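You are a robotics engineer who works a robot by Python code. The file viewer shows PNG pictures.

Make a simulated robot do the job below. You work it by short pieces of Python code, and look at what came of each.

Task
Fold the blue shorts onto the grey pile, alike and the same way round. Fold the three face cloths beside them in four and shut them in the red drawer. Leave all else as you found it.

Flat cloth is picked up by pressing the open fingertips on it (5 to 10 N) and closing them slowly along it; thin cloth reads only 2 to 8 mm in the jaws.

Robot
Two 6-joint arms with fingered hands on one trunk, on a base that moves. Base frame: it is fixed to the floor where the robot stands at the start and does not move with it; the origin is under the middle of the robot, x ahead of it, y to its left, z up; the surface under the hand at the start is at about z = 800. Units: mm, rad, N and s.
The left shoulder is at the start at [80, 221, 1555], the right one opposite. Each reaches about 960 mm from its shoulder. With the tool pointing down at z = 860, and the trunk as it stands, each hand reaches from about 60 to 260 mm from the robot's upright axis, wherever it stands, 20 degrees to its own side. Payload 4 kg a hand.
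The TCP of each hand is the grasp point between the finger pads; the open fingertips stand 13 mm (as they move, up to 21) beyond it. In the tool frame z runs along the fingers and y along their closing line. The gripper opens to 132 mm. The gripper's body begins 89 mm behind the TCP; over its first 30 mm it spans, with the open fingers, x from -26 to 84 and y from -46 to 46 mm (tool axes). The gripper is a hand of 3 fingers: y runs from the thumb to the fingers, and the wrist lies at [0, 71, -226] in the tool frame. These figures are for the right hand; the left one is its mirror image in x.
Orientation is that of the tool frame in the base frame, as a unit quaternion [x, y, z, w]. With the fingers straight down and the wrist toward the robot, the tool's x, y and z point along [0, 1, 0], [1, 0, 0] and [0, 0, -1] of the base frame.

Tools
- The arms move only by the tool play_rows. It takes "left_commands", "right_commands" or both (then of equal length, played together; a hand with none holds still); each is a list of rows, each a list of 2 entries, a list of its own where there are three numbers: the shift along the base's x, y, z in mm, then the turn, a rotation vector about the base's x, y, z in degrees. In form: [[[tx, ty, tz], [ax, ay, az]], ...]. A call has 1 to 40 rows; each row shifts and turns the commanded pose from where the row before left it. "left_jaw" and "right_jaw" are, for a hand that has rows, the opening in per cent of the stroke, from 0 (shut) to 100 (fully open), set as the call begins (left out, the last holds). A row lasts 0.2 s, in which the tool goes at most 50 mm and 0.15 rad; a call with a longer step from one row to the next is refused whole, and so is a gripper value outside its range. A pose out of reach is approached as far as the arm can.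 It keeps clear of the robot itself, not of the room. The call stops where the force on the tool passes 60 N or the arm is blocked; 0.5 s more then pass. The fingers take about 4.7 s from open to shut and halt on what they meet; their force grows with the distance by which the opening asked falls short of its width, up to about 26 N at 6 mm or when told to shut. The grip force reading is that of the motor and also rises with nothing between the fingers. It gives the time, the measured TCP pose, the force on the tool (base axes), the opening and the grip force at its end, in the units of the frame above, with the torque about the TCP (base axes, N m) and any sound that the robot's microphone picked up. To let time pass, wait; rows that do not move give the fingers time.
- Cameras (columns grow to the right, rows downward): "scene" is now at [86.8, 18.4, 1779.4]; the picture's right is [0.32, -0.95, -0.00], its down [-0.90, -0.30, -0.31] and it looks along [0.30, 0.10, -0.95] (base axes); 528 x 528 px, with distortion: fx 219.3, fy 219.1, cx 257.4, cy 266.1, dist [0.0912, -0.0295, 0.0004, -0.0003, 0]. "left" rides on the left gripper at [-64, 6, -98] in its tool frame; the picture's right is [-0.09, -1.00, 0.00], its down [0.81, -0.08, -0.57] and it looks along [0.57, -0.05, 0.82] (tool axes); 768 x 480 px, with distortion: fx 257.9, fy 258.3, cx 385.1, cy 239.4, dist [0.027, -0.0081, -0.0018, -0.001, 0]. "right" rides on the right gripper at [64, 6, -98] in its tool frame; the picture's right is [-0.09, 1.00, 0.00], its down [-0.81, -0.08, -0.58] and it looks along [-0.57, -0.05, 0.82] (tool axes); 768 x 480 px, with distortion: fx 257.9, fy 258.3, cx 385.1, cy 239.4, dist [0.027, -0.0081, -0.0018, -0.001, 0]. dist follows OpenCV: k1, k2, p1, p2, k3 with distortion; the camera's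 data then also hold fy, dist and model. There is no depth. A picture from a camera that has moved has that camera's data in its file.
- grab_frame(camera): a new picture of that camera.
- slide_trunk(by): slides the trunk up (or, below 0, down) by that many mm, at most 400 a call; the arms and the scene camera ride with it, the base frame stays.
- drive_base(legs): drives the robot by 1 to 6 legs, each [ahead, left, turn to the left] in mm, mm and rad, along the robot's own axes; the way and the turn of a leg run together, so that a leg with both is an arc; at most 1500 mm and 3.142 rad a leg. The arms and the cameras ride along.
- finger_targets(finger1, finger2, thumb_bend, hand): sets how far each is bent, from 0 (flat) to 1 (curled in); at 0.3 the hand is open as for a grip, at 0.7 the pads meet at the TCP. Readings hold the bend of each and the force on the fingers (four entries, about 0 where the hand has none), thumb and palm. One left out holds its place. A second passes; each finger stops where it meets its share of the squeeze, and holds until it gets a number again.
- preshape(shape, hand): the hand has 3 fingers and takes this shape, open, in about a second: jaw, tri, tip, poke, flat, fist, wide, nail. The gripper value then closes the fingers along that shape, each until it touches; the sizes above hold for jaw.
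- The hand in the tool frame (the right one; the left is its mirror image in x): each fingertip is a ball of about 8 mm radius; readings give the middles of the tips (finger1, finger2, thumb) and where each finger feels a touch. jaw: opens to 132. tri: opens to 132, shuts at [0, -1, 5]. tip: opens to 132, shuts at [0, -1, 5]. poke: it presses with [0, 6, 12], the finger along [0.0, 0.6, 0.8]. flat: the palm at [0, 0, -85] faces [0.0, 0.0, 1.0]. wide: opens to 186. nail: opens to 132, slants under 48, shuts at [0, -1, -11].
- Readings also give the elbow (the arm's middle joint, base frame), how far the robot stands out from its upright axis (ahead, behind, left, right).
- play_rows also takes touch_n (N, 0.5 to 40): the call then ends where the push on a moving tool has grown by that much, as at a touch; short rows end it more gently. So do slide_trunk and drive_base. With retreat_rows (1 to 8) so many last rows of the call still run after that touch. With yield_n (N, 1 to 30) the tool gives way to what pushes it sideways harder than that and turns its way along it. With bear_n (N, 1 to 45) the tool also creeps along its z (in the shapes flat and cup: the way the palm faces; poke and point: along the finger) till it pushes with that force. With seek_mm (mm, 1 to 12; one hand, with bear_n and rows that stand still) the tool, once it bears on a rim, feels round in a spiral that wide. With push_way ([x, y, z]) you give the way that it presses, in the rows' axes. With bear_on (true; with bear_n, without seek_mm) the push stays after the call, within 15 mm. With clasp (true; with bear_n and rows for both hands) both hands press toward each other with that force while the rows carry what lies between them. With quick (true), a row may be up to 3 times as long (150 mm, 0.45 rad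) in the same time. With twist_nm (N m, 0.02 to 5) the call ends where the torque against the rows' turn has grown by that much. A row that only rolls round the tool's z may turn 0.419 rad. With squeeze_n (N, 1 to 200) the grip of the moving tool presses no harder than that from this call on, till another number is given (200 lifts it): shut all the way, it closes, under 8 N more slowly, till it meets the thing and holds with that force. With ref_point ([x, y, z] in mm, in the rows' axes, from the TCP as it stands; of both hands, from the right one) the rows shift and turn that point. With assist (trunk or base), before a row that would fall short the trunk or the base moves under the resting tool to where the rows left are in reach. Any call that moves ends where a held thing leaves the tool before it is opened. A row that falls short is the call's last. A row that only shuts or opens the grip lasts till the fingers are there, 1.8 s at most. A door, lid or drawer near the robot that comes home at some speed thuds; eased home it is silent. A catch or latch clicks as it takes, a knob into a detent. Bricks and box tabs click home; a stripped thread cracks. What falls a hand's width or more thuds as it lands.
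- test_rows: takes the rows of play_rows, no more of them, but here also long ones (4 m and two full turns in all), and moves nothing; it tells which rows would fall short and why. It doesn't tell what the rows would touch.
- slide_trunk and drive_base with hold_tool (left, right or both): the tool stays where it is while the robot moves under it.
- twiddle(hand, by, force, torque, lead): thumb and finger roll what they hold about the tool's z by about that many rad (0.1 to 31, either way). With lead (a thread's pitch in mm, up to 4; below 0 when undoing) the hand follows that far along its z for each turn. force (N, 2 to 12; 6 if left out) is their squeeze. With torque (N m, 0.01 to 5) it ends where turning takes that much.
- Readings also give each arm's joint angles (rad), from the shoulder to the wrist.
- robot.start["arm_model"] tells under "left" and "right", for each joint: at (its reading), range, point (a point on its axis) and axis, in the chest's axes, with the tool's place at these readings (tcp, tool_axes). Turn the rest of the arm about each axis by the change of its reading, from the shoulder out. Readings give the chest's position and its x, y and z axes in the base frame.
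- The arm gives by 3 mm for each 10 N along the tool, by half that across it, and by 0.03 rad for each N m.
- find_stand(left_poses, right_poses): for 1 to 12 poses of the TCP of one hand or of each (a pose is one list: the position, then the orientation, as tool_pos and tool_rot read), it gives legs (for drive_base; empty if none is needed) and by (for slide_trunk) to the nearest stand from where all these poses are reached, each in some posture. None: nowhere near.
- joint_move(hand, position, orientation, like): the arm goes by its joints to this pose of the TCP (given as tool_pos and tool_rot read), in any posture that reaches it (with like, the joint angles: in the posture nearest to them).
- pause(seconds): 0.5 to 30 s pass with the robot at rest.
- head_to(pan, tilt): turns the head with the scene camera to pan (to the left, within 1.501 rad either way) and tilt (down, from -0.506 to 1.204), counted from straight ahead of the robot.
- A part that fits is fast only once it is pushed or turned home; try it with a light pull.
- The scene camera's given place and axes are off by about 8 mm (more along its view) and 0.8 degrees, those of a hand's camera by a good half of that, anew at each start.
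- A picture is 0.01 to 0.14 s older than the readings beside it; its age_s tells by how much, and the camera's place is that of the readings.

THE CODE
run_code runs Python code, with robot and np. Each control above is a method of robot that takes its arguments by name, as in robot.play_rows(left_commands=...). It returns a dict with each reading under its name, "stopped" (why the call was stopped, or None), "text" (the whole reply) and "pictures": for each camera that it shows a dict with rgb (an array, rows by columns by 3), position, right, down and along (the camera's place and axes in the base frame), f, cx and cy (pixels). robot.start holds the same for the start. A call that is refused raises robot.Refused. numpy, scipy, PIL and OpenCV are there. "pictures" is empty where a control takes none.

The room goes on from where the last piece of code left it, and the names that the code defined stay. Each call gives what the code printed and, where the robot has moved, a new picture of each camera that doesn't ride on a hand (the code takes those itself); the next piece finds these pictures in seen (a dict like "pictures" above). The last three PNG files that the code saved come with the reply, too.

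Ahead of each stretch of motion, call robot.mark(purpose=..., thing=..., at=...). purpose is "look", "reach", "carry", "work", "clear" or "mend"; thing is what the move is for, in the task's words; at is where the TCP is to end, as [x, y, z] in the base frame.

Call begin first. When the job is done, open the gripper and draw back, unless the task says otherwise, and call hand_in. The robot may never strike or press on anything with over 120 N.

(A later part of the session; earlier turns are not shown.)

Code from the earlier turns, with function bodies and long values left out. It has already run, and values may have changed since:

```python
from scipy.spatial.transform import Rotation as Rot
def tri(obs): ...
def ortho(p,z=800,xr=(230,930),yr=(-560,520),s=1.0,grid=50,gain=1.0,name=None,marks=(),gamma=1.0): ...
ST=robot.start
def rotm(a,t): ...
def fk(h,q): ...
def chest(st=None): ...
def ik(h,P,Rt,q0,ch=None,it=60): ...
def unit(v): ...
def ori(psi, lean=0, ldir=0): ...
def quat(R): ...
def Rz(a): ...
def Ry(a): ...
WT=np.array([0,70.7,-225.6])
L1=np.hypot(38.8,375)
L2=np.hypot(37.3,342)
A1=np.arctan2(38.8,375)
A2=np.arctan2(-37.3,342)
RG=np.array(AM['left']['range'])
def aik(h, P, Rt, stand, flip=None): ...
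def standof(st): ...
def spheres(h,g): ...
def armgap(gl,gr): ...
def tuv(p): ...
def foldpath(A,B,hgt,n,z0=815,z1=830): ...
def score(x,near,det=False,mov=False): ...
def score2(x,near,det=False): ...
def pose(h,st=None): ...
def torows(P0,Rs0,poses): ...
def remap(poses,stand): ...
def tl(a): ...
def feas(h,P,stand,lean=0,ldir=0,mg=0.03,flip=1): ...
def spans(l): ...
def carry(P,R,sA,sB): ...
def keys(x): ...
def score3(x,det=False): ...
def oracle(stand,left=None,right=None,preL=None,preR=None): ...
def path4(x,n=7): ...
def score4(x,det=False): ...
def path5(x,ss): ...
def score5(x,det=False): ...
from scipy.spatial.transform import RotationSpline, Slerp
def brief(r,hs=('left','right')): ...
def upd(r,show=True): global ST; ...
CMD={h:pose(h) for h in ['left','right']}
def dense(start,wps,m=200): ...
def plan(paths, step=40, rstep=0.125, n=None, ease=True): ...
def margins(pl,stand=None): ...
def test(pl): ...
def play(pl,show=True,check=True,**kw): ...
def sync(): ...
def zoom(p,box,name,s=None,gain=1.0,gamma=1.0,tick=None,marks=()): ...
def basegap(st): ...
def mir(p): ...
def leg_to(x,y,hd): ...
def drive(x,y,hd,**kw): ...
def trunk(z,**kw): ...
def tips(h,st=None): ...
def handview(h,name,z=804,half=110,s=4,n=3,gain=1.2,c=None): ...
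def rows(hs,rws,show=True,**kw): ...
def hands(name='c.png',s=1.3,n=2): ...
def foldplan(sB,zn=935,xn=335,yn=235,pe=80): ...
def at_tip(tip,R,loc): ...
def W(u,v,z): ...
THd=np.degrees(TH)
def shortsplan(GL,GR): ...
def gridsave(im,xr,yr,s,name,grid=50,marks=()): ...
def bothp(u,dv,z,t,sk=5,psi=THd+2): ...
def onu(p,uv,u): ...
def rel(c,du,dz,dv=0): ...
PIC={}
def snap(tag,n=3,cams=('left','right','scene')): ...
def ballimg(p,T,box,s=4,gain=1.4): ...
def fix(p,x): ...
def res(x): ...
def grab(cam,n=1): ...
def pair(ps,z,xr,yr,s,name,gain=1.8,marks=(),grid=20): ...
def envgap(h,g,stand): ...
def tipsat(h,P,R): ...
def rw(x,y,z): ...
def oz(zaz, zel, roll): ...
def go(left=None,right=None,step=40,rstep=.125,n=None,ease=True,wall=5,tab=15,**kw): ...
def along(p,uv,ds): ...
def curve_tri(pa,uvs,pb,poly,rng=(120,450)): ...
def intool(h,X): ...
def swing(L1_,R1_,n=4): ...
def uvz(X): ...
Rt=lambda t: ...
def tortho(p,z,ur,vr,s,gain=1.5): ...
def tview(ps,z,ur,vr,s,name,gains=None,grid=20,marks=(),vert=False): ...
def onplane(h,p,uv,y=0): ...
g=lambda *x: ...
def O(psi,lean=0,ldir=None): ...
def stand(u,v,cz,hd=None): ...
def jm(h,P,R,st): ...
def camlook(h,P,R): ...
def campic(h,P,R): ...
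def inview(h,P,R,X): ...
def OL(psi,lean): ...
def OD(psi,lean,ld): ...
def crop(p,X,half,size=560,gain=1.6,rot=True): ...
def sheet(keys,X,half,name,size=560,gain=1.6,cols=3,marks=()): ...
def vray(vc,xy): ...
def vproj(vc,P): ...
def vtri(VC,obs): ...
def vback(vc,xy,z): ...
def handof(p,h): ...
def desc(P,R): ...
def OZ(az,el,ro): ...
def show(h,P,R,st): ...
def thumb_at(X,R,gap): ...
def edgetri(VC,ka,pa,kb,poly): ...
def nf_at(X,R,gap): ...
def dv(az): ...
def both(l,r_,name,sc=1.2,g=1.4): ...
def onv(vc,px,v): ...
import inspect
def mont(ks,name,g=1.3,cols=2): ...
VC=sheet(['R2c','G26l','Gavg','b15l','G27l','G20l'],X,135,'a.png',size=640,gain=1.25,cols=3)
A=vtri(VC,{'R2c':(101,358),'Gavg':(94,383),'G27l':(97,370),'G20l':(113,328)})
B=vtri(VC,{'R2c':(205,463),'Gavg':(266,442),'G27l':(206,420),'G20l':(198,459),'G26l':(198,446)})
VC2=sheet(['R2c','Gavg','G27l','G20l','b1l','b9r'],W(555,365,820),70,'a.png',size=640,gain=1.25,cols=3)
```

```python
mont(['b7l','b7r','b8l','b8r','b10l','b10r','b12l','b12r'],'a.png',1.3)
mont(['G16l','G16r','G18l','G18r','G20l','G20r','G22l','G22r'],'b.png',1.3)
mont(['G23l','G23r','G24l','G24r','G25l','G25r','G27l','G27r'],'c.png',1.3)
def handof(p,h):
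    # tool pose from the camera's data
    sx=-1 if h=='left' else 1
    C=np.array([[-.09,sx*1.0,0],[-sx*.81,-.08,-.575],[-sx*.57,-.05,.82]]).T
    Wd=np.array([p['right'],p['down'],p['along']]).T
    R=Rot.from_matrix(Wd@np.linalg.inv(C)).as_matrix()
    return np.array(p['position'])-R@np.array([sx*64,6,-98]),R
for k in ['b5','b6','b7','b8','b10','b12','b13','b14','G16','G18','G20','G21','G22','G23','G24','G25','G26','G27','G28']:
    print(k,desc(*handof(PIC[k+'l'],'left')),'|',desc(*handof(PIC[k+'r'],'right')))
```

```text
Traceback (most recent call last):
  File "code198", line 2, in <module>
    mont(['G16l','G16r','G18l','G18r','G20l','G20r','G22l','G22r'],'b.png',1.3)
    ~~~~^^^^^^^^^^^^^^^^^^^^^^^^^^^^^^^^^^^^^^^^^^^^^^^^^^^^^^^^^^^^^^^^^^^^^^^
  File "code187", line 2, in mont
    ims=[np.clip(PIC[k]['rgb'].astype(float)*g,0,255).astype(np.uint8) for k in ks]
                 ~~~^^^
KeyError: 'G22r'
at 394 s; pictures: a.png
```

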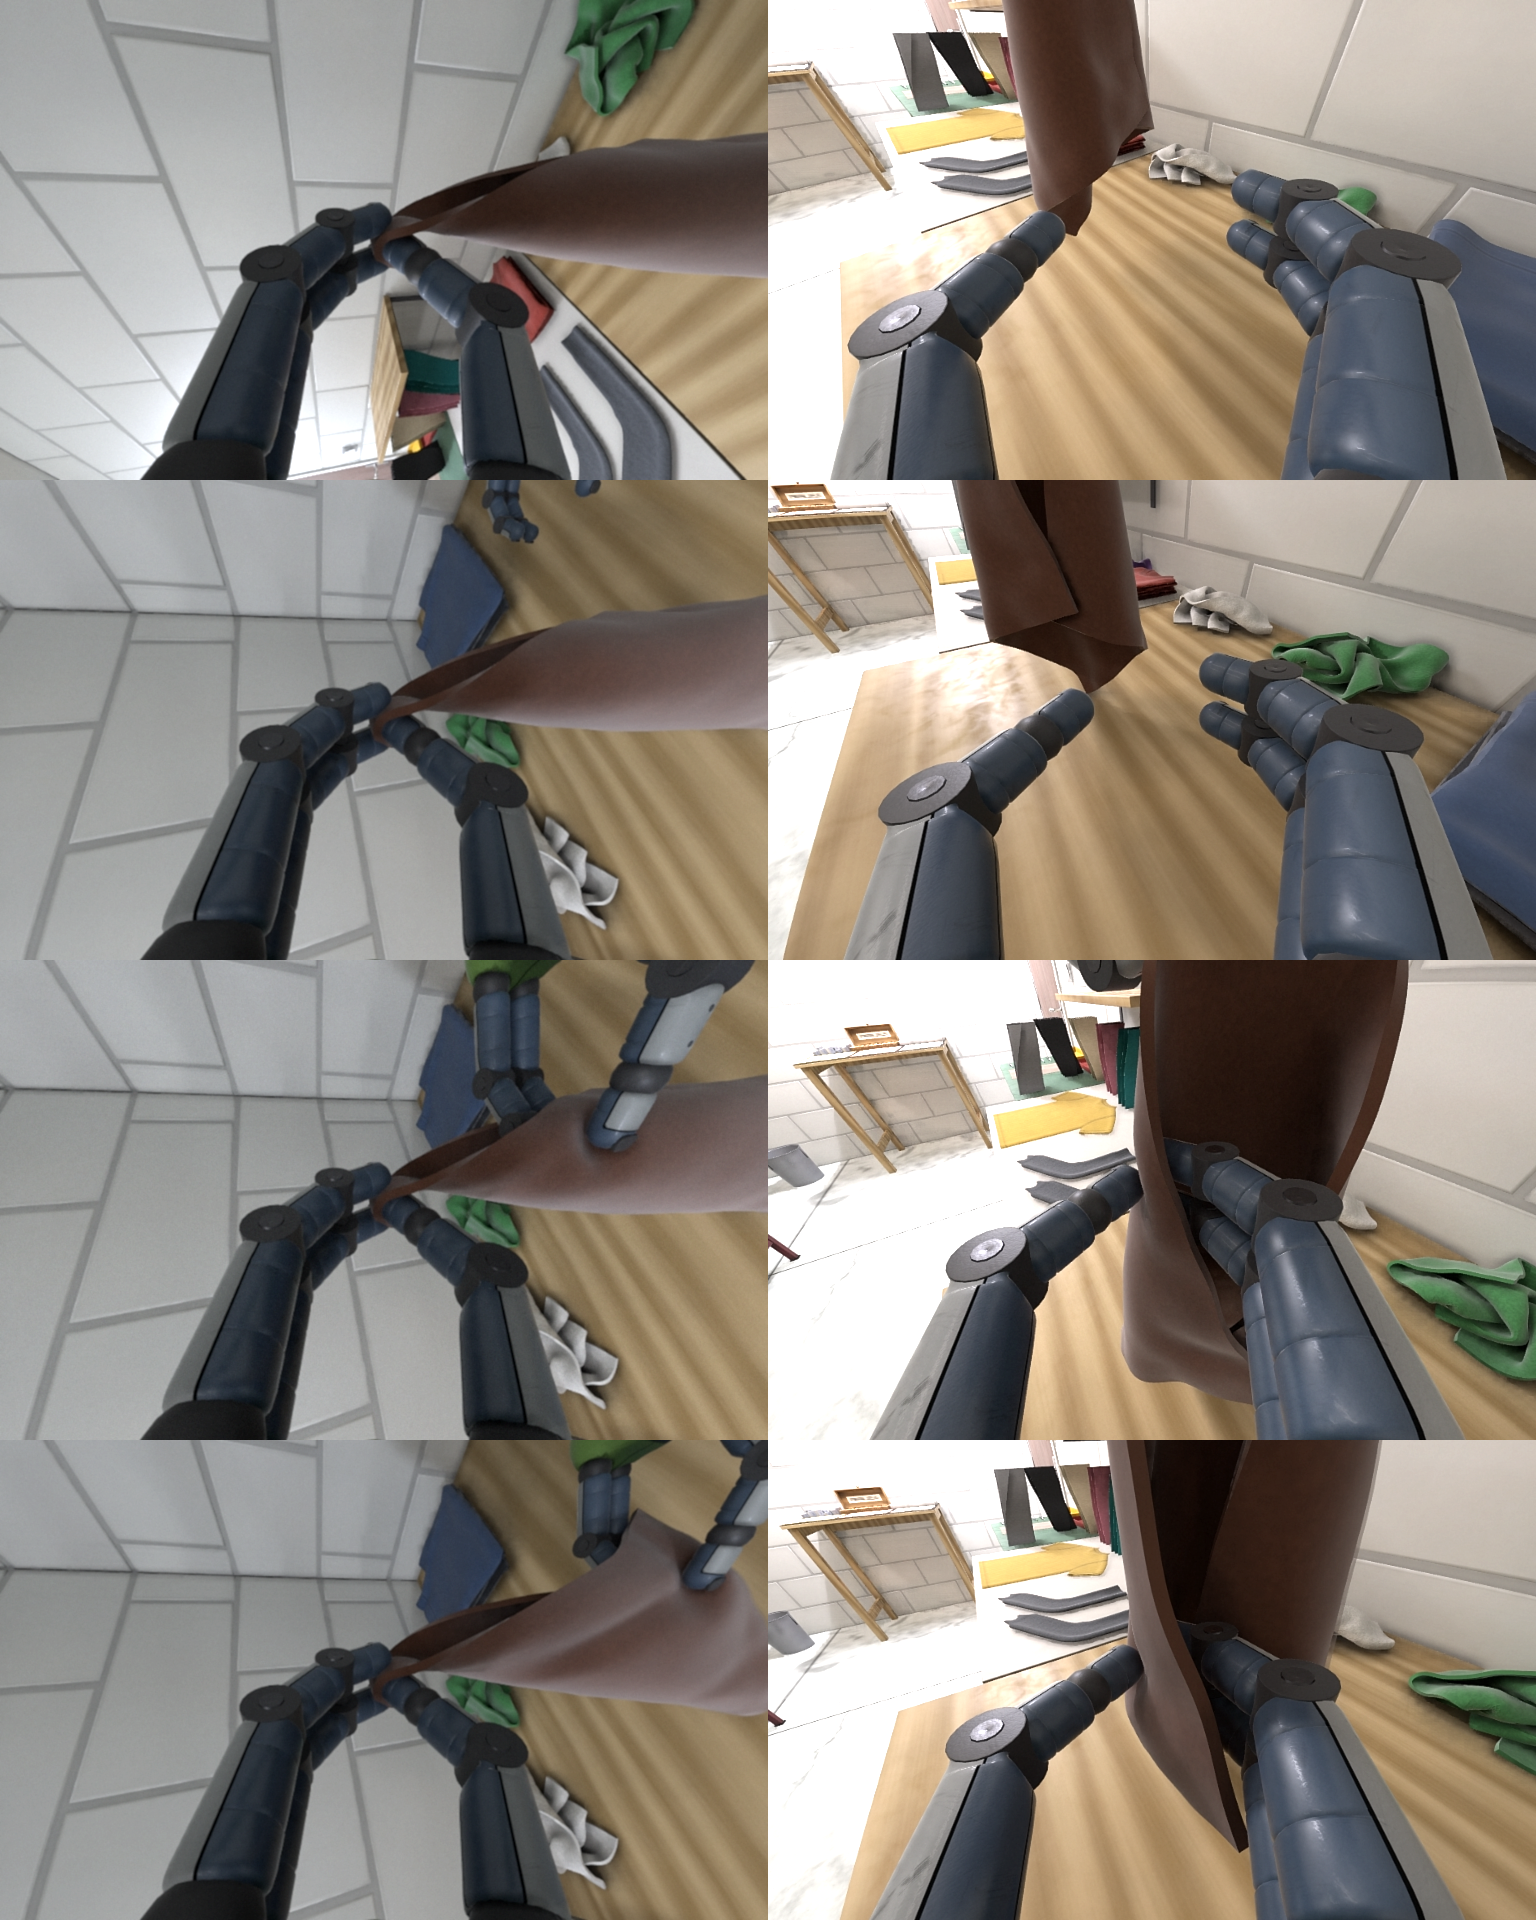

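```python
def handof(p,h):
    if h=='left': C=np.array([[-.09,-1.0,0],[.81,-.08,-.575],[.57,-.05,.82]]).T; sx=-1
    else: C=np.array([[-.09,1.0,0],[-.81,-.08,-.575],[-.57,-.05,.82]]).T; sx=1
    Wd=np.array([p['right'],p['down'],p['along']]).T
    R=Rot.from_matrix(Wd@np.linalg.inv(C)).as_matrix()
    return np.array(p['position'])-R@np.array([sx*64,6,-98]),R
for k in ['b4','b5','b6','b7','b8','b9','b10','b11','b12','b13','b14','b15','b16','b17','G16','G18','G19','G20','G21','G23','G24','G25','G26','G27','G28']:
    if k+'r' in PIC: print(k,desc(*handof(PIC[k+'l'],'left')),'|',desc(*handof(PIC[k+'r'],'right')))
mont(['b13l','b13r','b14l','b14r','b15l','b15r','b16l','b16r'],'a.png',1.3)
mont(['G24l','G24r','G25l','G25r','G26l','G26r','G27l','G27r'],'b.png',1.3)
```

```text
b4 [ 217. -220.  829.] az-19 el-61 roll-0 | [ 374. -338. 1016.] az16 el-28 roll-0
b5 [ 262.  151. 1244.] az-0 el-10 roll-0 | [ 227. -156. 1017.] az21 el-28 roll-0
b6 [ 263.  151. 1244.] az-0 el-10 roll-0 | [ 209.   -9. 1005.] az48 el-5 roll85
b7 [ 263.  151. 1244.] az-0 el-10 roll-0 | [ 209.   -9. 1005.] az47 el-5 roll85
b8 [ 253.  175. 1174.] az-66 el-18 roll-0 | [233. -26. 949.] az58 el-8 roll85
b9 [ 253.  175. 1174.] az-66 el-18 roll-0 | [ 212.  134. 1073.] az61 el-5 roll88
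b10 [ 253.  175. 1174.] az-66 el-18 roll-0 | [ 226.  171. 1071.] az61 el-5 roll88
b11 [ 253.  175. 1174.] az-66 el-18 roll-0 | [227. 155. 999.] az61 el-5 roll88
b12 [ 252.  175. 1174.] az-66 el-18 roll-0 | [226. 146. 966.] az61 el-5 roll88
b13 [ 252.  175. 1174.] az-66 el-18 roll-0 | [233. 129. 957.] az61 el-5 roll88
b14 [ 166.  216. 1135.] az-0 el-28 roll-0 | [ 1.75e+02 -1.00e+00  1.11e+03] az0 el-28 roll-0
b15 [358. 216. 939.] az-0 el-40 roll-0 | [367.   1. 897.] az0 el-40 roll-0
b16 [217. 202. 836.] az0 el-35 roll0 | [261. -14. 836.] az0 el-35 roll-0
b17 [146. 202. 881.] az0 el-35 roll0 | [157. -15. 879.] az-0 el-35 roll-0
G16 [ 243.  203. 1062.] az-38 el-10 roll-88 | [ 294.  117. 1146.] az4 el-90 roll124
G18 [ 333.  150. 1122.] az-47 el-8 roll-88 | [ 294.  117. 1146.] az5 el-90 roll125
G19 [ 334.  150. 1122.] az-47 el-8 roll-88 | [ 294.  117. 1146.] az6 el-90 roll126
G20 [ 324.  149. 1027.] az-43 el-8 roll-88 | [ 294.  117. 1146.] az9 el-90 roll129
G21 [304. 150. 949.] az-32 el-10 roll-88 | [ 294.  117. 1146.] az10 el-90 roll130
G23 [ 164.  280. 1135.] az0 el-28 roll-0 | [ 180.   64. 1114.] az0 el-28 roll-0
G24 [ 164.  280. 1135.] az0 el-28 roll-0 | [ 180.   64. 1114.] az0 el-28 roll-0
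G25 [359. 280. 941.] az0 el-40 roll-0 | [373.  66. 918.] az-0 el-40 roll-0
G26 [403. 283. 938.] az0 el-40 roll-0 | [416.  70. 913.] az-0 el-40 roll-1
G27 [270. 306. 836.] az-2 el-35 roll-0 | [289.  89. 835.] az-2 el-35 roll-0
G28 [192. 306. 880.] az-2 el-38 roll0 | [199.  76. 879.] az-2 el-38 roll-0
at 394 s; pictures: a.png, b.png
```

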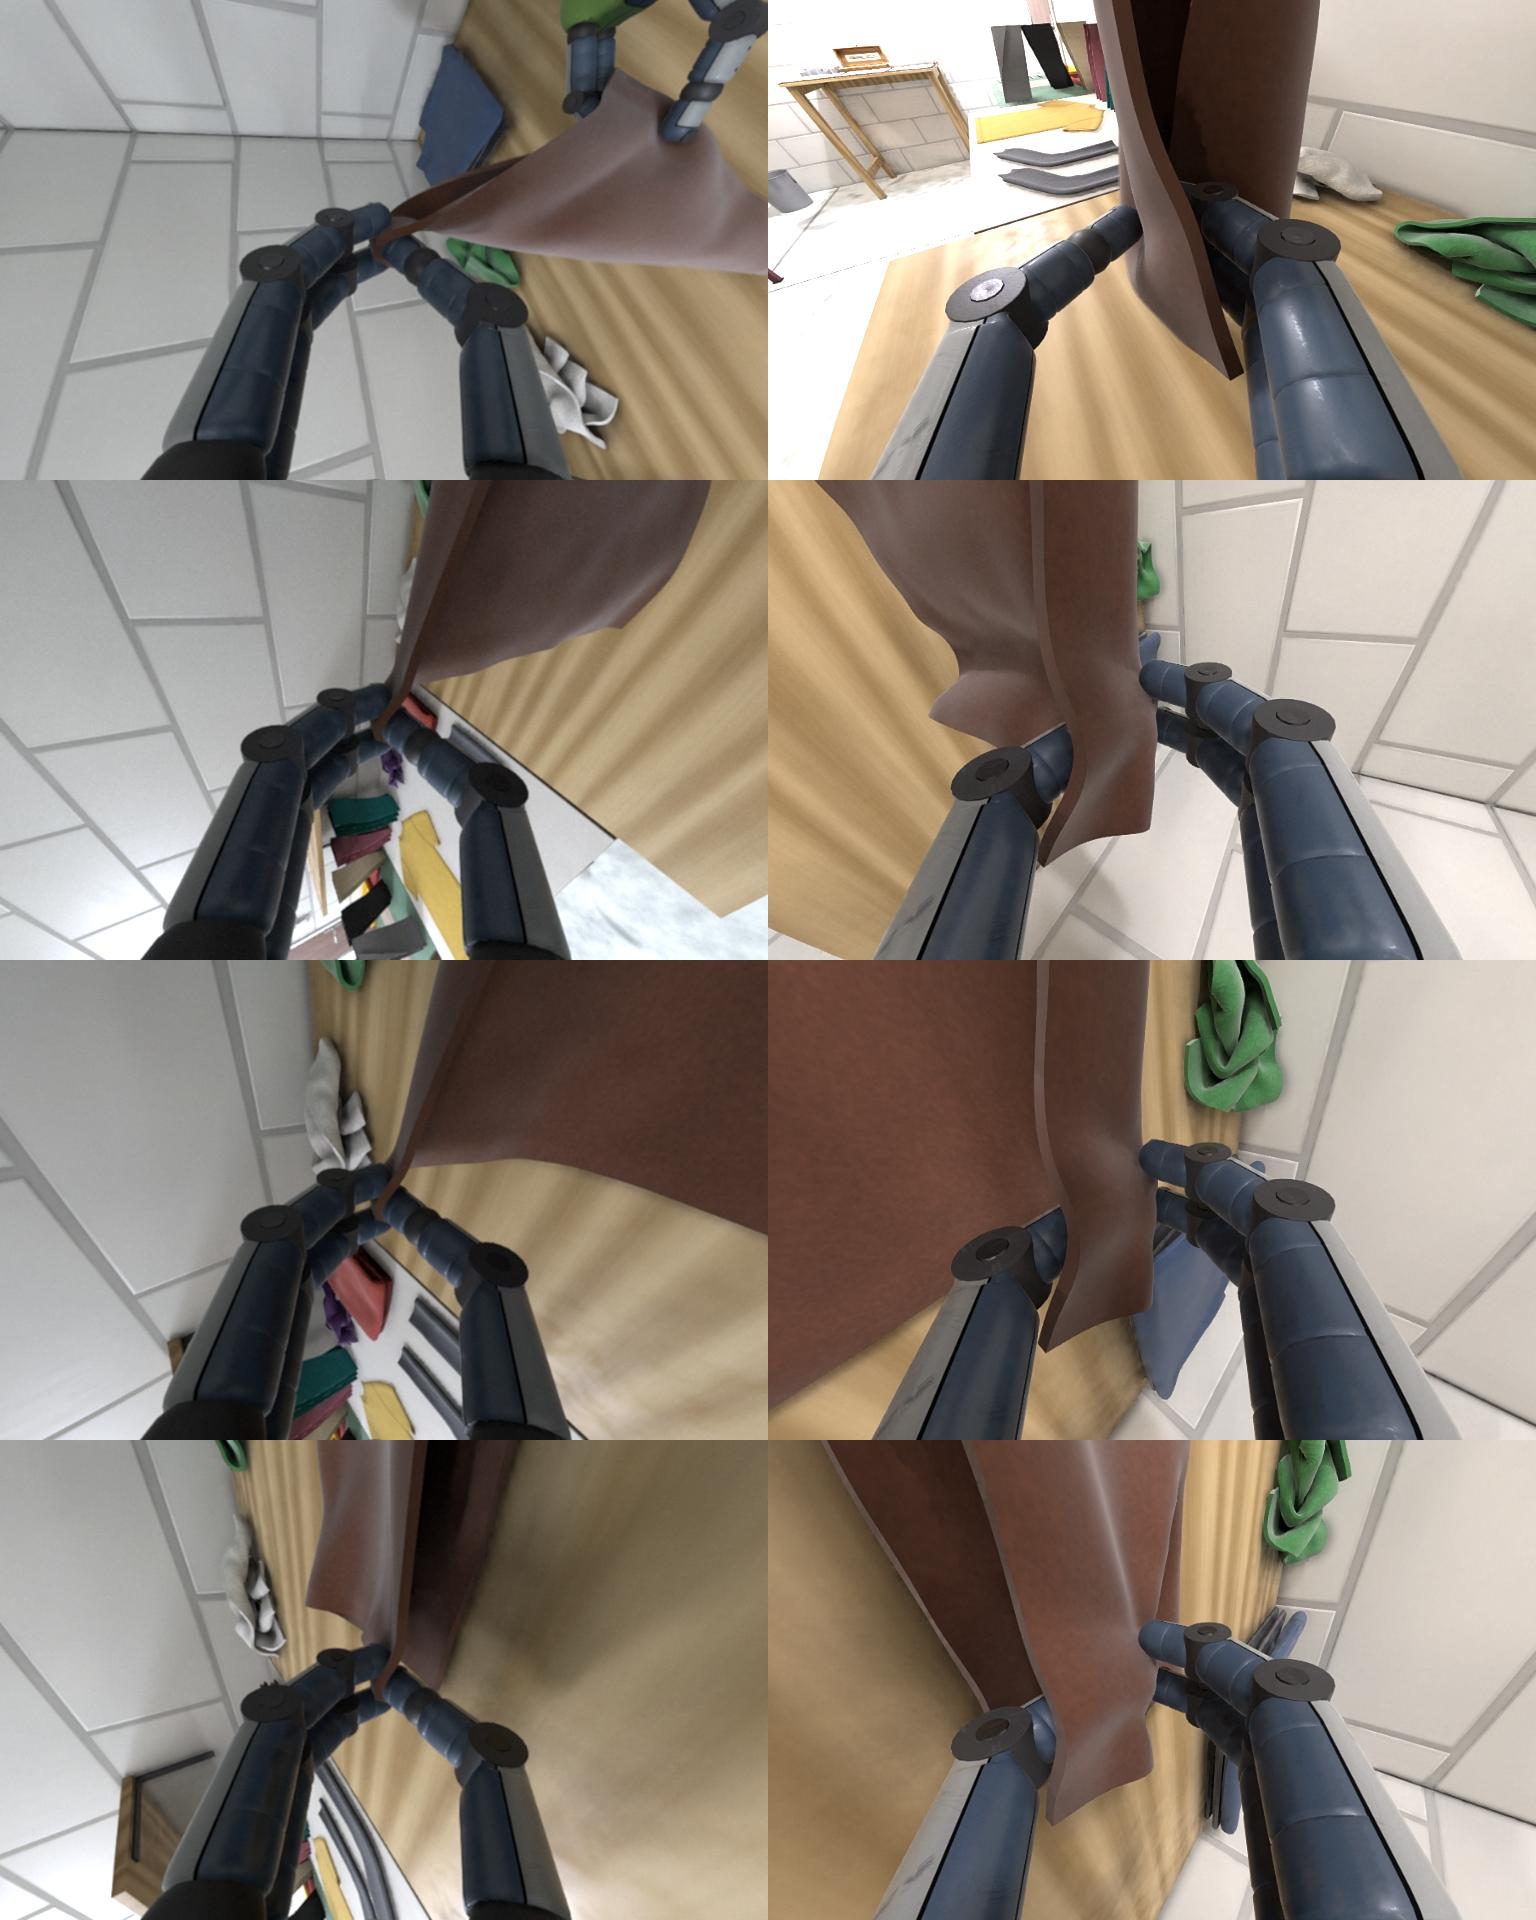

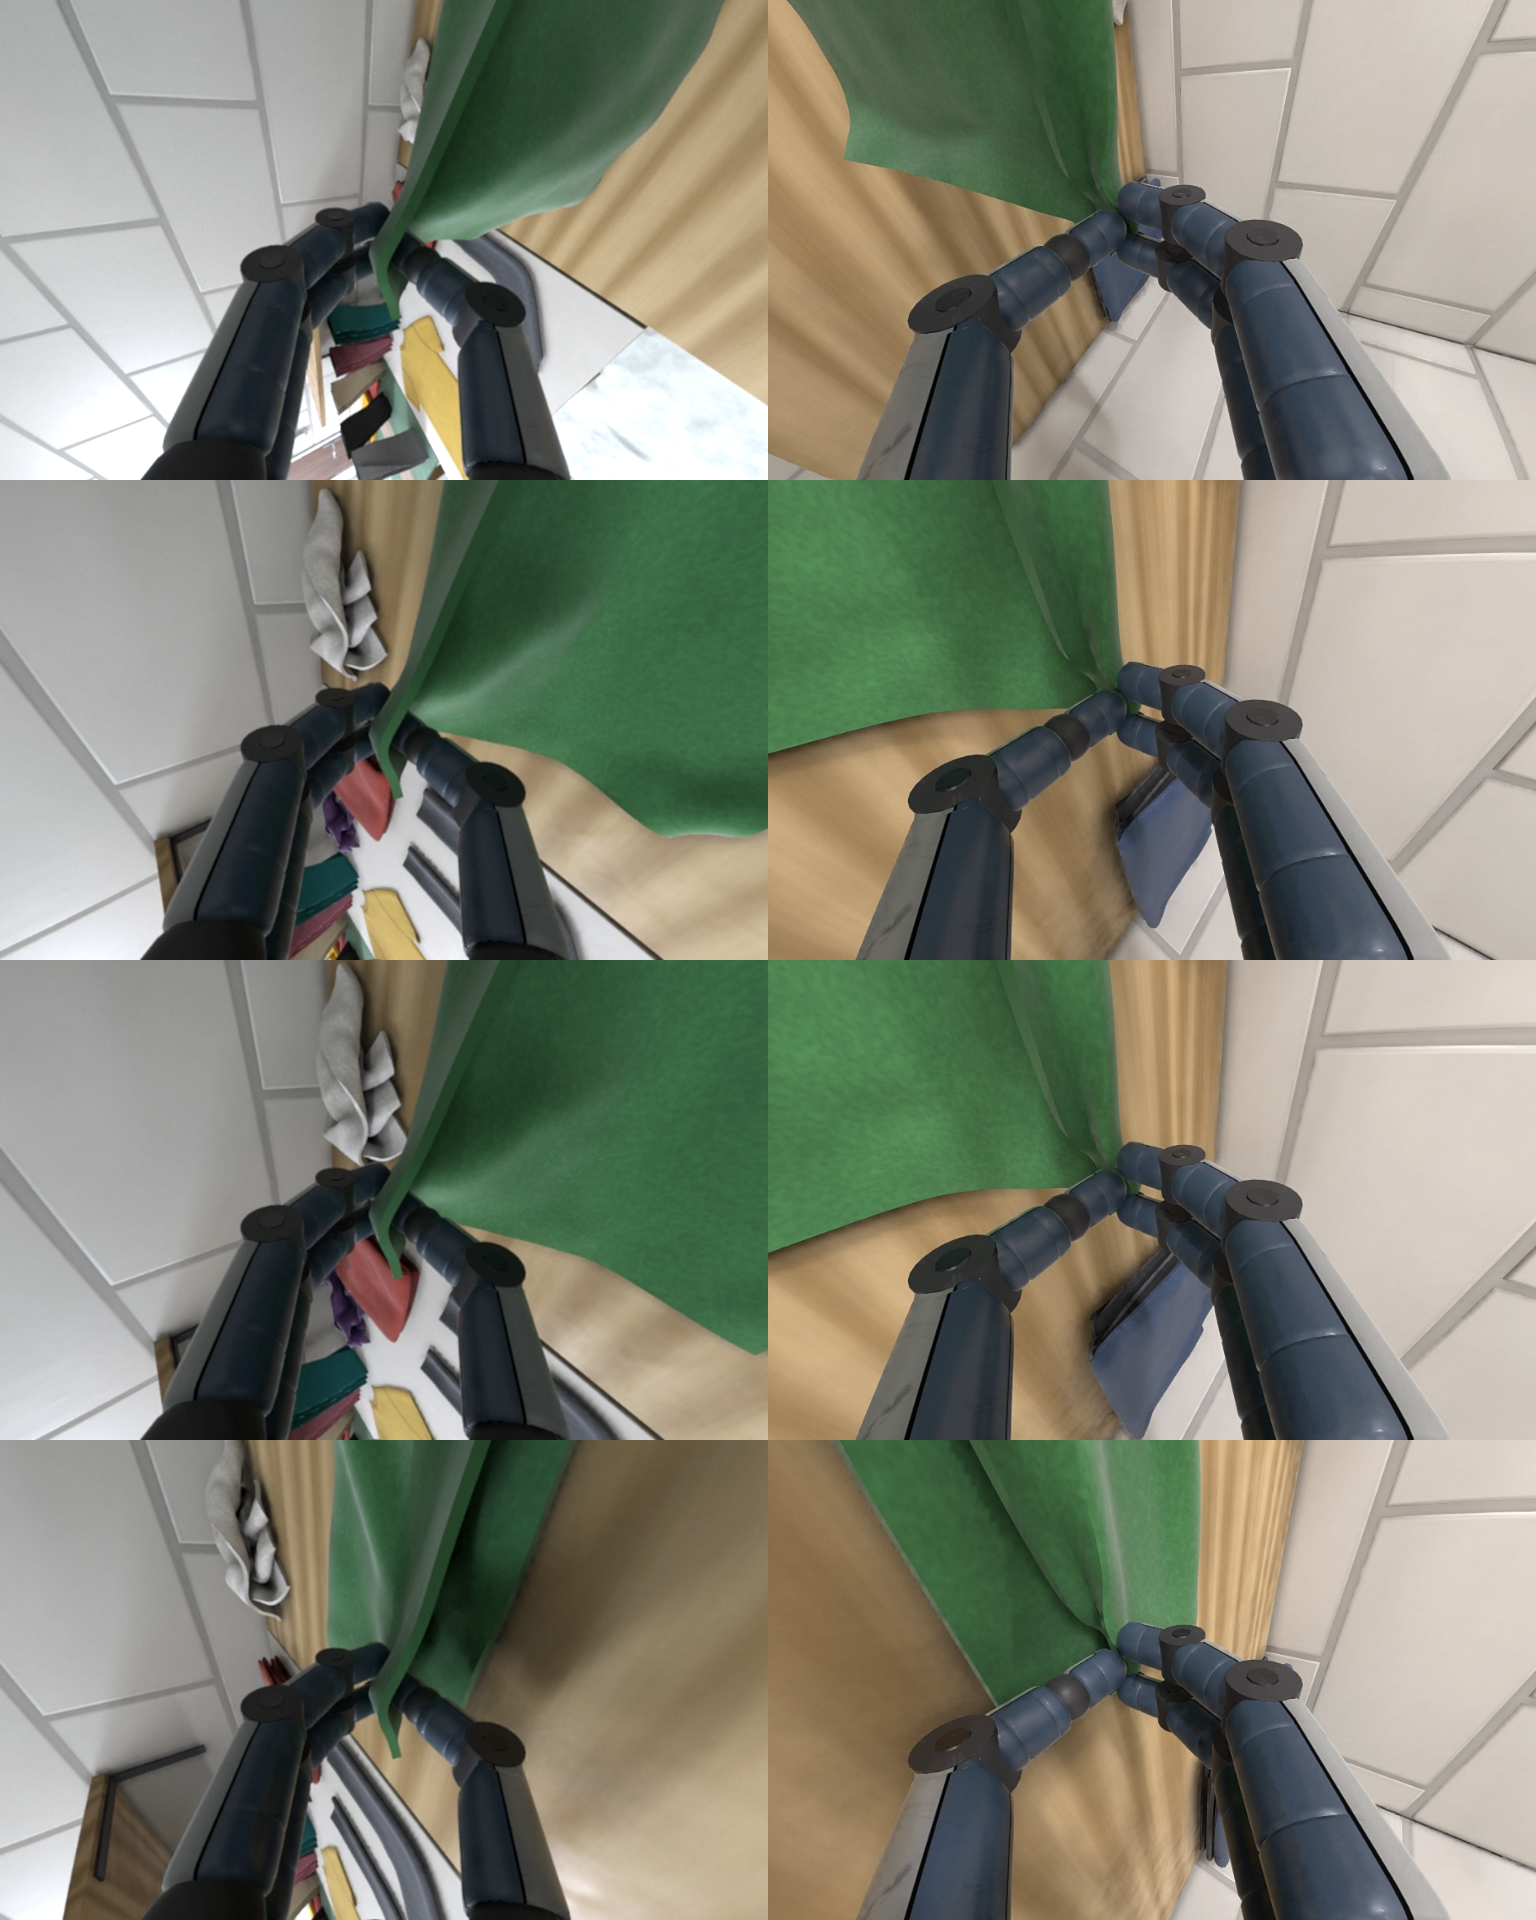

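```python
CZ=1320
st=stand(-266,320,CZ)
Lpre=(W(478,362,878),OZ(-8,-38,-82)); Rpre=(W(235,105,900),OZ(42,-14,85))
show('left',*Lpre,st); show('right',*Rpre,st); show('left',W(545,353,822),OZ(-8,-40,-82),st)
bu=uvz(np.r_[ST['robot x, y, heading'][:2],0]);print(bu)
D=W(-266,320,CZ)-W(bu[0],bu[1],1460)
R0=CMD['left'][1]; sl=Slerp([0,1],Rot.from_matrix([R0,Lpre[1]]))
Lp=[(W(-125,120,890),sl(.08).as_matrix()),(W(40,170,975),sl(.5).as_matrix()),(Lpre[0]-D,Lpre[1])]
sr=Slerp([0,1],Rot.from_matrix([CMD['right'][1],Rpre[1]]))
Rp=[(CMD['right'][0]+(Rpre[0]-D-CMD['right'][0])*f,sr(f).as_matrix()) for f in (.15,.55,1)]
pl=plan({'left':Lp,'right':Rp},step=45)
print(margins(pl)); print(test(pl))
```

```text
left [478. 362. 878.] az-8 el-38 roll-82 jm 0.88 [-0.17  0.37  0.    1.42  0.76 -1.13  1.02] [107. 193. 132.]
right [235. 105. 900.] az42 el-14 roll85 jm -0.02 [ 0.55 -0.05  0.    1.78  1.38 -2.03  0.15] [ 82. 313.  96.]
left [545. 353. 822.] az-8 el-40 roll-82 jm 0.4 [-0.16  0.62  0.    0.88  0.88 -0.95  0.8 ] [ 54. 126. 161.]
[-447.  183.    0.]
{'left': {'jm': 0.17, 'tab': 195, 'wall': 373, 'dq': 0.22}, 'right': {'jm': -0.14, 'tab': 138, 'wall': 176, 'dq': 6.27}, 'gap': 58, 'n': 18}
left hand would fall short: row 9, 10, 11, 12, 13, 14, 15, 16, 17, 18 (row 9: joint 6 at its end (1 is at the shoulder); short by 27.0 mm and 0.105 rad; another posture of the arm reaches the last pose; with assist the robot looks for a place from which the rows are in reach)
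right hand would fall short: row 18 (row 18: joint 5 at its end (1 is at the shoulder); short by 4.0 mm and 0.017 rad; the last pose is in reach with the trunk moved by 50.0 mm; with assist the robot looks for a place from which the rows are in reach)
at 394 s; pictures: scene
```

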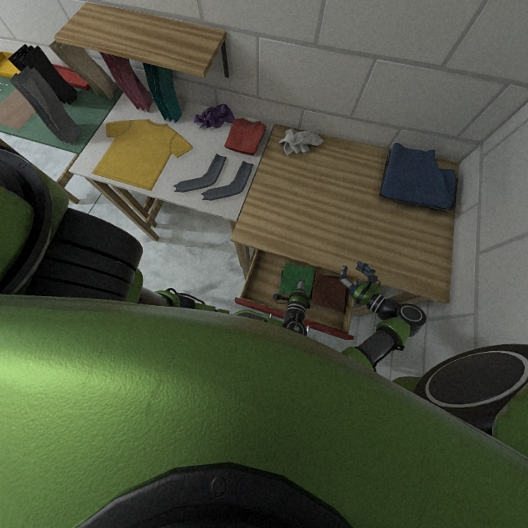

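```python
print({h:[np.round(j['range'],2).tolist() for j in robot.start['arm_model'][h]['joints']] if 'joints' in robot.start['arm_model'][h] else robot.start['arm_model'][h].keys() for h in ['left','right']})
s0=standof(ST)
for P,R in pl['left']:
    a=aik('left',P,R,s0,1)[0]; print(desc(P,R),round(a[0],2),np.round(a[1],2))
```

```text
{'left': dict_keys(['at', 'range', 'point', 'axis', 'slides', 'tcp', 'tool_axes']), 'right': dict_keys(['at', 'range', 'point', 'axis', 'slides', 'tcp', 'tool_axes'])}
[-145.  111.  849.] az1 el-61 roll-177 0.5 [-1.37 -0.21  0.    1.68 -0.01 -1.49  1.44]
[-131.  117.  881.] az2 el-61 roll-172 0.39 [-1.32 -0.24  0.    1.79 -0.04 -1.61  1.34]
[-112.  125.  903.] az3 el-59 roll-165 0.3 [-1.26 -0.26  0.    1.86 -0.09 -1.7   1.19]
[-91. 133. 920.] az4 el-58 roll-159 0.23 [-1.18 -0.28  0.    1.92 -0.15 -1.77  1.02]
[-68. 140. 934.] az5 el-56 roll-152 0.19 [-1.1  -0.28  0.    1.96 -0.23 -1.82  0.82]
[-43. 147. 947.] az5 el-54 roll-145 0.17 [-1.   -0.29  0.    1.98 -0.32 -1.84  0.61]
[-18. 155. 957.] az5 el-52 roll-139 0.18 [-0.9  -0.28  0.    2.   -0.41 -1.83  0.39]
[  8. 162. 966.] az5 el-51 roll-132 0.21 [-0.8  -0.26  0.    2.   -0.5  -1.79  0.18]
[ 35. 169. 974.] az4 el-49 roll-126 0.27 [-0.7  -0.23  0.    2.   -0.57 -1.74 -0.03]
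[ 63. 176. 981.] az3 el-47 roll-120 0.34 [-0.61 -0.19  0.    1.98 -0.62 -1.66 -0.22]
[ 92. 183. 988.] az2 el-46 roll-115 0.43 [-0.52 -0.14  0.    1.95 -0.66 -1.58 -0.39]
[122. 190. 995.] az1 el-44 roll-109 0.52 [-0.44 -0.08  0.    1.91 -0.68 -1.49 -0.55]
[ 153.  196. 1001.] az-1 el-43 roll-104 0.61 [-0.37 -0.01  0.    1.86 -0.69 -1.4  -0.7 ]
[ 185.  203. 1007.] az-2 el-41 roll-99 0.71 [-0.31  0.07  0.    1.78 -0.69 -1.3  -0.83]
[ 218.  210. 1011.] az-4 el-40 roll-94 0.81 [-0.25  0.15  0.    1.7  -0.68 -1.2  -0.95]
[ 251.  217. 1015.] az-6 el-39 roll-89 0.92 [-0.21  0.25  0.    1.59 -0.67 -1.09 -1.06]
[ 281.  222. 1017.] az-7 el-38 roll-84 1.02 [-0.18  0.33  0.    1.48 -0.66 -0.99 -1.15]
[ 297.  225. 1018.] az-8 el-38 roll-82 1.08 [-0.16  0.38  0.    1.41 -0.65 -0.93 -1.19]
at 394 s; pictures: none, as the robot has not moved
```

```python
def zeroR(h):
    am=robot.start['arm_model'][h]
    T=np.eye(3)
    for ax,at in zip(am['axis'],am['at']): T=T@Rot.from_rotvec(np.array(ax)/np.linalg.norm(ax)*(-at)).as_matrix()
    return T@np.array(am['tool_axes']).T, T@np.array(am['tool_axes'])
for h in ['left','right']:
    print(np.round(zeroR(h)[0],3))
    s_=1 if h=='left' else -1; q=ST[h+'_joint angles']; P,Rt=pose(h); s0=standof(ST)
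    M=Rz(s_*q[4])@Ry(-q[5])@Rz(s_*q[6]); Rc=Rz(s0[2]).T@Rt
    print(np.round(M.T@(Rz(s_*q[0])@Ry(-(q[1]+q[3]))).T@Rc,3))
print(RG,WT,L1,L2,A1,A2)
```

```text
code202:4: RuntimeWarning: invalid value encountered in divide
  for ax,at in zip(am['axis'],am['at']): T=T@Rot.from_rotvec(np.array(ax)/np.linalg.norm(ax)*(-at)).as_matrix()
[[nan nan nan]
 [nan nan nan]
 [nan nan nan]]
[[ 0.001  0.766  0.642]
 [ 1.     0.002 -0.003]
 [-0.004  0.642 -0.766]]
[[nan nan nan]
 [nan nan nan]
 [nan nan nan]]
[[-0.002  0.769  0.639]
 [ 1.     0.001  0.001]
 [-0.     0.639 -0.769]]
[[-1.8675   1.8675 ]
 [-1.15192  2.16421]
 [ 0.       0.     ]
 [ 0.03491  2.56563]
 [-2.86234  2.86234]
 [-2.00713  2.00713]
 [-3.00197  3.00197]] [   0.    70.7 -225.6] 377.0019098094862 344.0280366481779 0.10309980456687821 -0.10863494678239213
at 394 s; pictures: none, as the robot has not moved
```

```python
c40,s40=np.cos(np.radians(40)),np.sin(np.radians(40))
R0=np.array([[0,c40,s40],[1,0,0],[0,s40,-c40]])
show('left',*Lpre,st)
s0=standof(ST)
for P,R in pl['left']:
    a=aik('left',P,R,s0,1)[0]; print(desc(P,R),round(a[0],2),np.round(a[1],2))
import re
G_used=set()
for n,f in list(globals().items()):
    if inspect.isfunction(f): G_used|={x for x in f.__code__.co_names if x in globals() and not callable(globals()[x]) and not inspect.ismodule(globals()[x])}
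print(sorted(G_used))
```

```text
left [478. 362. 878.] az-8 el-38 roll-82 jm 0.88 [-0.17  0.37  0.    1.42  0.76 -1.12  1.03] [107. 193. 132.]
[-145.  111.  849.] az1 el-61 roll-177 0.5 [-1.37 -0.21  0.    1.68 -1.21 -1.33 -1.58]
[-131.  117.  881.] az2 el-61 roll-172 0.54 [-1.32 -0.24  0.    1.79 -1.2  -1.28 -1.74]
[-112.  125.  903.] az3 el-59 roll-165 0.61 [-1.26 -0.26  0.    1.86 -1.18 -1.19 -1.89]
[-91. 133. 920.] az4 el-58 roll-159 0.65 [-1.18 -0.28  0.    1.92 -1.15 -1.08 -2.05]
[-68. 140. 934.] az5 el-56 roll-152 0.61 [-1.1  -0.28  0.    1.96 -1.09 -0.95 -2.23]
[-43. 147. 947.] az5 el-54 roll-145 0.57 [-1.   -0.29  0.    1.98 -0.99 -0.82 -2.44]
[-18. 155. 957.] az5 el-52 roll-139 0.31 [-0.9  -0.28  0.    2.   -0.84 -0.71 -2.69]
[  8. 162. 966.] az5 el-51 roll-132 -0.0 [-0.8  -0.26  0.    2.   -0.63 -0.61 -3.  ]
[ 35. 169. 974.] az4 el-49 roll-126 0.09 [-0.7  -0.23  0.    2.   -0.35 -0.56  2.91]
[ 63. 176. 981.] az3 el-47 roll-120 0.47 [-0.61 -0.19  0.    1.98 -0.06 -0.57  2.53]
[ 92. 183. 988.] az2 el-46 roll-115 0.61 [-0.52 -0.14  0.    1.95  0.19 -0.62  2.2 ]
[122. 190. 995.] az1 el-44 roll-109 0.65 [-0.44 -0.08  0.    1.91  0.37 -0.7   1.93]
[ 153.  196. 1001.] az-1 el-43 roll-104 0.71 [-0.37 -0.01  0.    1.86  0.51 -0.79  1.71]
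[ 185.  203. 1007.] az-2 el-41 roll-99 0.78 [-0.31  0.07  0.    1.78  0.6  -0.88  1.53]
[ 218.  210. 1011.] az-4 el-40 roll-94 0.87 [-0.25  0.15  0.    1.7   0.67 -0.97  1.37]
[ 251.  217. 1015.] az-6 el-39 roll-89 0.96 [-0.21  0.25  0.    1.59  0.72 -1.04  1.22]
[ 281.  222. 1017.] az-7 el-38 roll-84 0.91 [-0.18  0.33  0.    1.48  0.75 -1.1   1.09]
[ 297.  225. 1018.] az-8 el-38 roll-82 0.88 [-0.16  0.38  0.    1.41  0.76 -1.12  1.02]
['A1', 'A2', 'AM', 'Af', 'An', 'Bf', 'Bn', 'C0', 'CAL', 'CI', 'CMD', 'CN', 'JI', 'L1', 'L2', 'LOG', 'OFF', 'PIC', 'R0', 'RG', 'ST', 'T', 'T0', 'TH', 'THd', 'UX', 'VY', 'WT', 'allp', 'known', 'r_', 'robot', 'sA', 'sW', 'tracks', 'vL']
at 394 s; pictures: none, as the robot has not moved
```

```python
CZ=1300
st=stand(-266,320,CZ)
Rpre=(W(468,342,878),OZ(6,-38,62)); Lpre=(W(335,490,905),OZ(-34,-16,-84))
show('left',*Lpre,st); show('right',*Rpre,st); show('right',W(538,349,816),OZ(6,-38,62),st)
DD=W(-266,320,CZ)-W(bu[0],bu[1],1460)
Le=uvz(Lpre[0]-DD);print(Le,uvz(Rpre[0]-DD))
Lp=[(W(-135,128,895),OD(-170,27,0)),(W(-70,205,965),OD(-110,25,-10)),(W(20,275,1015),OD(-50,38,-20)),(W(100,325,1048),OZ(-30,-33,-35)),(Lpre[0]-DD,Lpre[1])]
sr=Slerp([0,1],Rot.from_matrix([CMD['right'][1],Rpre[1]]))
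Rp=[(CMD['right'][0]+(Rpre[0]-DD-CMD['right'][0])*f+np.array([0,0,25*np.sin(np.pi*f)]),sr(f).as_matrix()) for f in (.06,.27,.52,.77,1)]
pl=plan({'left':Lp,'right':Rp},step=45,rstep=.14)
print(margins(pl)); print(test({h:p[:40] for h,p in pl.items()}))
for P,R in pl['left'][::3]:
    a=aik('left',P,R,s0,1)[0]; print(desc(P,R),round(a[0],2),np.round(a[1],2))
```

```text
left [335. 490. 905.] az-34 el-16 roll-84 jm 0.31 [ 0.32  0.07  0.    1.74  1.31 -1.7   0.32] [ 84. 336. 114.]
right [468. 342. 878.] az6 el-38 roll62 jm 0.73 [-0.31  0.44  0.    1.43  0.51 -1.27  1.  ] [107. 203. 126.]
right [538. 349. 816.] az6 el-38 roll62 jm 0.39 [-0.29  0.67  0.    0.87  0.61 -1.    0.79] [ 45. 133. 152.]
[ 154.  353. 1065.] [ 287.  205. 1038.]
{'left': {'jm': -0.07, 'tab': 198, 'wall': 515, 'dq': 0.13}, 'right': {'jm': 0.29, 'tab': 136, 'wall': 216, 'dq': 0.05}, 'gap': 55, 'n': 33}
left hand would fall short: row 14, 16 (row 14: joint 5 at its end (1 is at the shoulder); short by 16.0 mm and 0.14 rad; another posture of the arm reaches the last pose; with assist the robot looks for a place from which the rows are in reach)
[-147.  113.  852.] az0 el-62 roll177 0.5 [-1.37 -0.2   0.    1.69 -1.19 -1.39 -1.53]
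[-120.  147.  919.] az-0 el-64 roll158 0.43 [-1.24 -0.22  0.    1.93 -1.12 -1.57 -1.53]
[-96. 176. 945.] az-4 el-66 roll131 0.25 [-1.1  -0.2   0.    2.01 -1.04 -1.76 -1.37]
[-71. 204. 964.] az-10 el-65 roll101 0.1 [-0.93 -0.17  0.    2.08 -0.93 -1.91 -1.17]
[-39. 232. 985.] az-15 el-61 roll73 -0.01 [-0.74 -0.13  0.    2.14 -0.78 -2.01 -0.95]
[  -4.  258. 1004.] az-18 el-56 roll47 -0.06 [-0.55 -0.09  0.    2.18 -0.57 -2.07 -0.71]
[  30.  282. 1019.] az-21 el-50 roll22 -0.07 [-0.35 -0.06  0.    2.2  -0.28 -2.08 -0.46]
[  61.  302. 1033.] az-25 el-43 roll-3 -0.03 [-0.14 -0.03  0.    2.18  0.08 -2.04 -0.22]
[  92.  320. 1045.] az-29 el-35 roll-28 0.05 [ 0.05 -0.    0.    2.11  0.46 -1.96 -0.01]
[ 119.  335. 1054.] az-32 el-28 roll-52 0.14 [ 0.21  0.03  0.    1.98  0.83 -1.87  0.15]
[ 144.  348. 1062.] az-34 el-20 roll-75 0.25 [ 0.3   0.07  0.    1.81  1.17 -1.76  0.28]
at 394 s; pictures: scene
```

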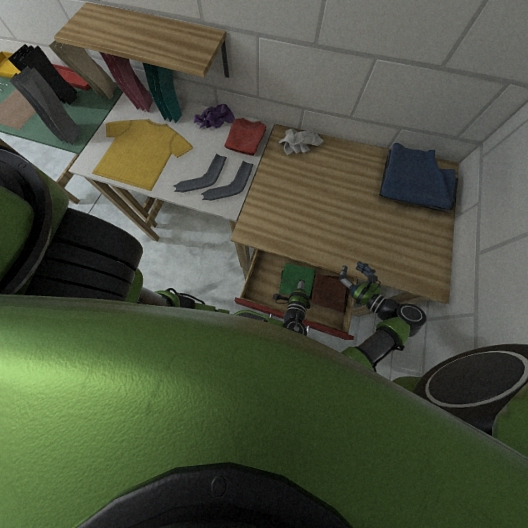

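```python
Lp=[(W(-130,128,895),OD(-170,32,0)),(W(-45,205,960),OD(-110,42,-5)),(W(55,275,1010),OD(-50,58,-10)),(W(120,325,1046),OZ(-22,-22,-35)),(Lpre[0]-DD,Lpre[1])]
pl=plan({'left':Lp,'right':Rp},step=45,rstep=.14)
m=margins(pl);print(m); t=test({h:p[:40] for h,p in pl.items()});print(t)
if m['left']['jm']>.1 and m['gap']>40 and 'every row is in reach' in t:
    robot.mark(purpose='reach',thing='white face cloth',at=Rpre[0].tolist())
    r=play(pl,right_jaw=22,left_jaw=26)
    print(r['stands out'])
```

```text
{'left': {'jm': 0.23, 'tab': 198, 'wall': 515, 'dq': 0.14}, 'right': {'jm': 0.29, 'tab': 136, 'wall': 216, 'dq': 0.06}, 'gap': 55, 'n': 34}
every row is in reach
t 402.1 stopped: None | stand [-162.7, 227.5, -0.103, 1460.0]
  left [452.4, 336.6, 1064.9] F [-2.1, -0.1, 5.3] gap 34.2 grip 0.0 ff [0.0, 0.0, 0.0, 0.1, 0.1, 0.1] q [0.321, 0.066, 0.0, 1.751, 1.318, -1.703, 0.325]
  right [569.8, 175.9, 1038.4] F [-1.5, 0.1, -1.3] gap 29.8 grip 0.0 ff [0.0, 0.1, 0.0, 0.0, 0.0, 0.0] q [-0.312, 0.44, 0.0, 1.442, 0.515, -1.285, 1.002]
  > left joints allow a turn about the tool's z of: [3.316, -2.443]
  > right joints allow a turn about the tool's z of: [1.396, -4.363]
[770.0, 290.0, 400.0, 310.0]
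at 402 s; pictures: scene
```

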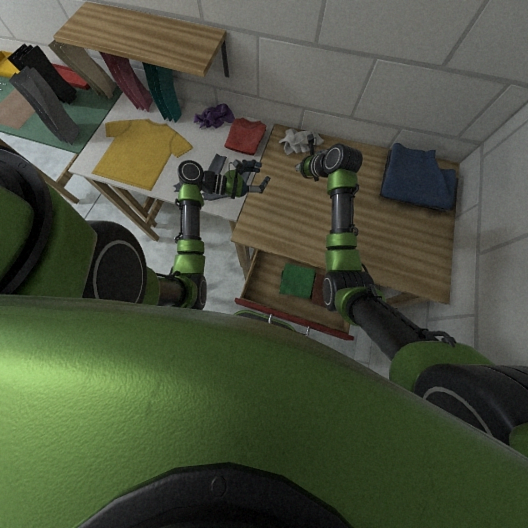

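```python
p=W(-266,320,0)
drive(p[0],p[1],np.radians(THd))
print(desc(*pose('left')), desc(*pose('right')))
l,r_,s=snap('W0')
both(l,r_,'a.png',g=1.2)
```

```text
leg [1.80169e+02 1.38102e+02 7.00000e-03]
t 404.7 stopped: None | stand [26.0, 346.6, -0.096, 1460.0]
  left [641.3, 457.3, 1065.6] F [-2.0, -1.0, 4.6] gap 34.2 grip 0.0 ff [0.0, 0.0, 0.0, 0.0, 0.0, 0.0] q [0.321, 0.066, 0.0, 1.751, 1.318, -1.703, 0.325]
  right [758.9, 297.5, 1038.8] F [-1.5, 0.4, -1.6] gap 29.8 grip 0.0 ff [0.0, 0.0, 0.0, 0.1, 0.0, 0.0] q [-0.312, 0.44, 0.0, 1.442, 0.515, -1.285, 1.004]
[26.5, 345.5, -0.096] [770.0, 290.0, 400.0, 310.0]
[ 331.  491. 1066.] az-34 el-16 roll-84 [ 463.  343. 1039.] az6 el-38 roll62
at 405 s; pictures: scene, a.png
```

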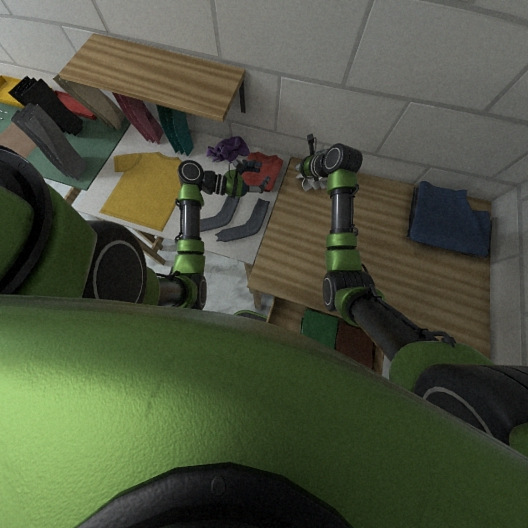

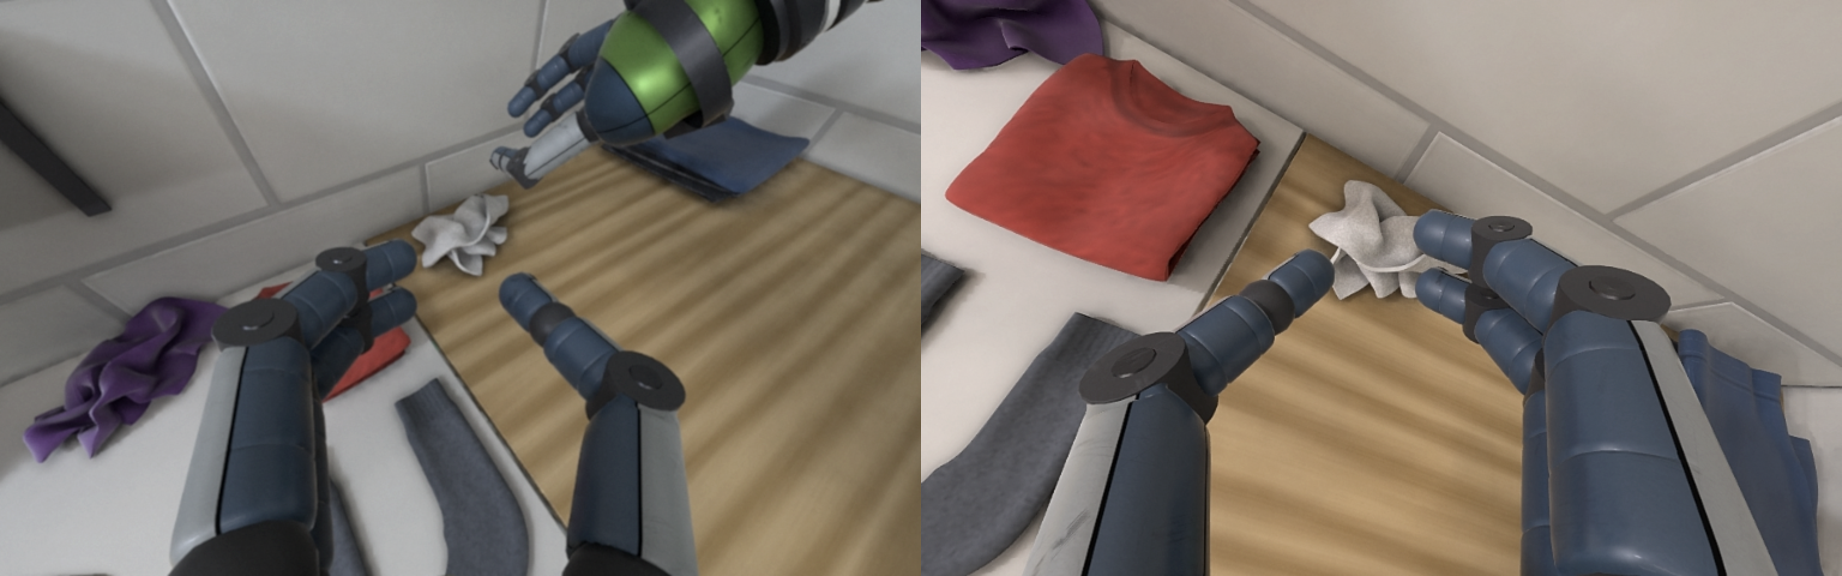

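```python
trunk(1300,touch_n=15) if False else trunk(1300)
print(desc(*pose('left')), desc(*pose('right')))
l,r_,s=snap('W1',n=4)
both(l,r_,'a.png',g=1.2)
VC=sheet(['W1r','W1l','W0r','W0l'],W(540,345,818),55,'b.png',size=760,gain=1.2,cols=2)
```

```text
t 407.2 stopped: None | stand [26.8, 347.0, -0.096, 1300.2]
  left [642.1, 457.8, 906.4] F [-1.8, -0.9, 6.0] gap 34.2 grip 0.1 ff [0.1, 0.0, 0.0, 0.0, 0.0, 0.0] q [0.321, 0.068, 0.0, 1.752, 1.318, -1.703, 0.326]
  right [759.3, 297.7, 879.5] F [-1.5, 0.0, -1.5] gap 29.8 grip 0.0 ff [0.0, 0.0, 0.0, 0.1, 0.0, 0.0] q [-0.312, 0.44, 0.0, 1.445, 0.515, -1.286, 1.004]
[331. 492. 906.] az-34 el-16 roll-84 [463. 344. 880.] az6 el-38 roll62
at 407 s; pictures: scene, a.png, b.png
```

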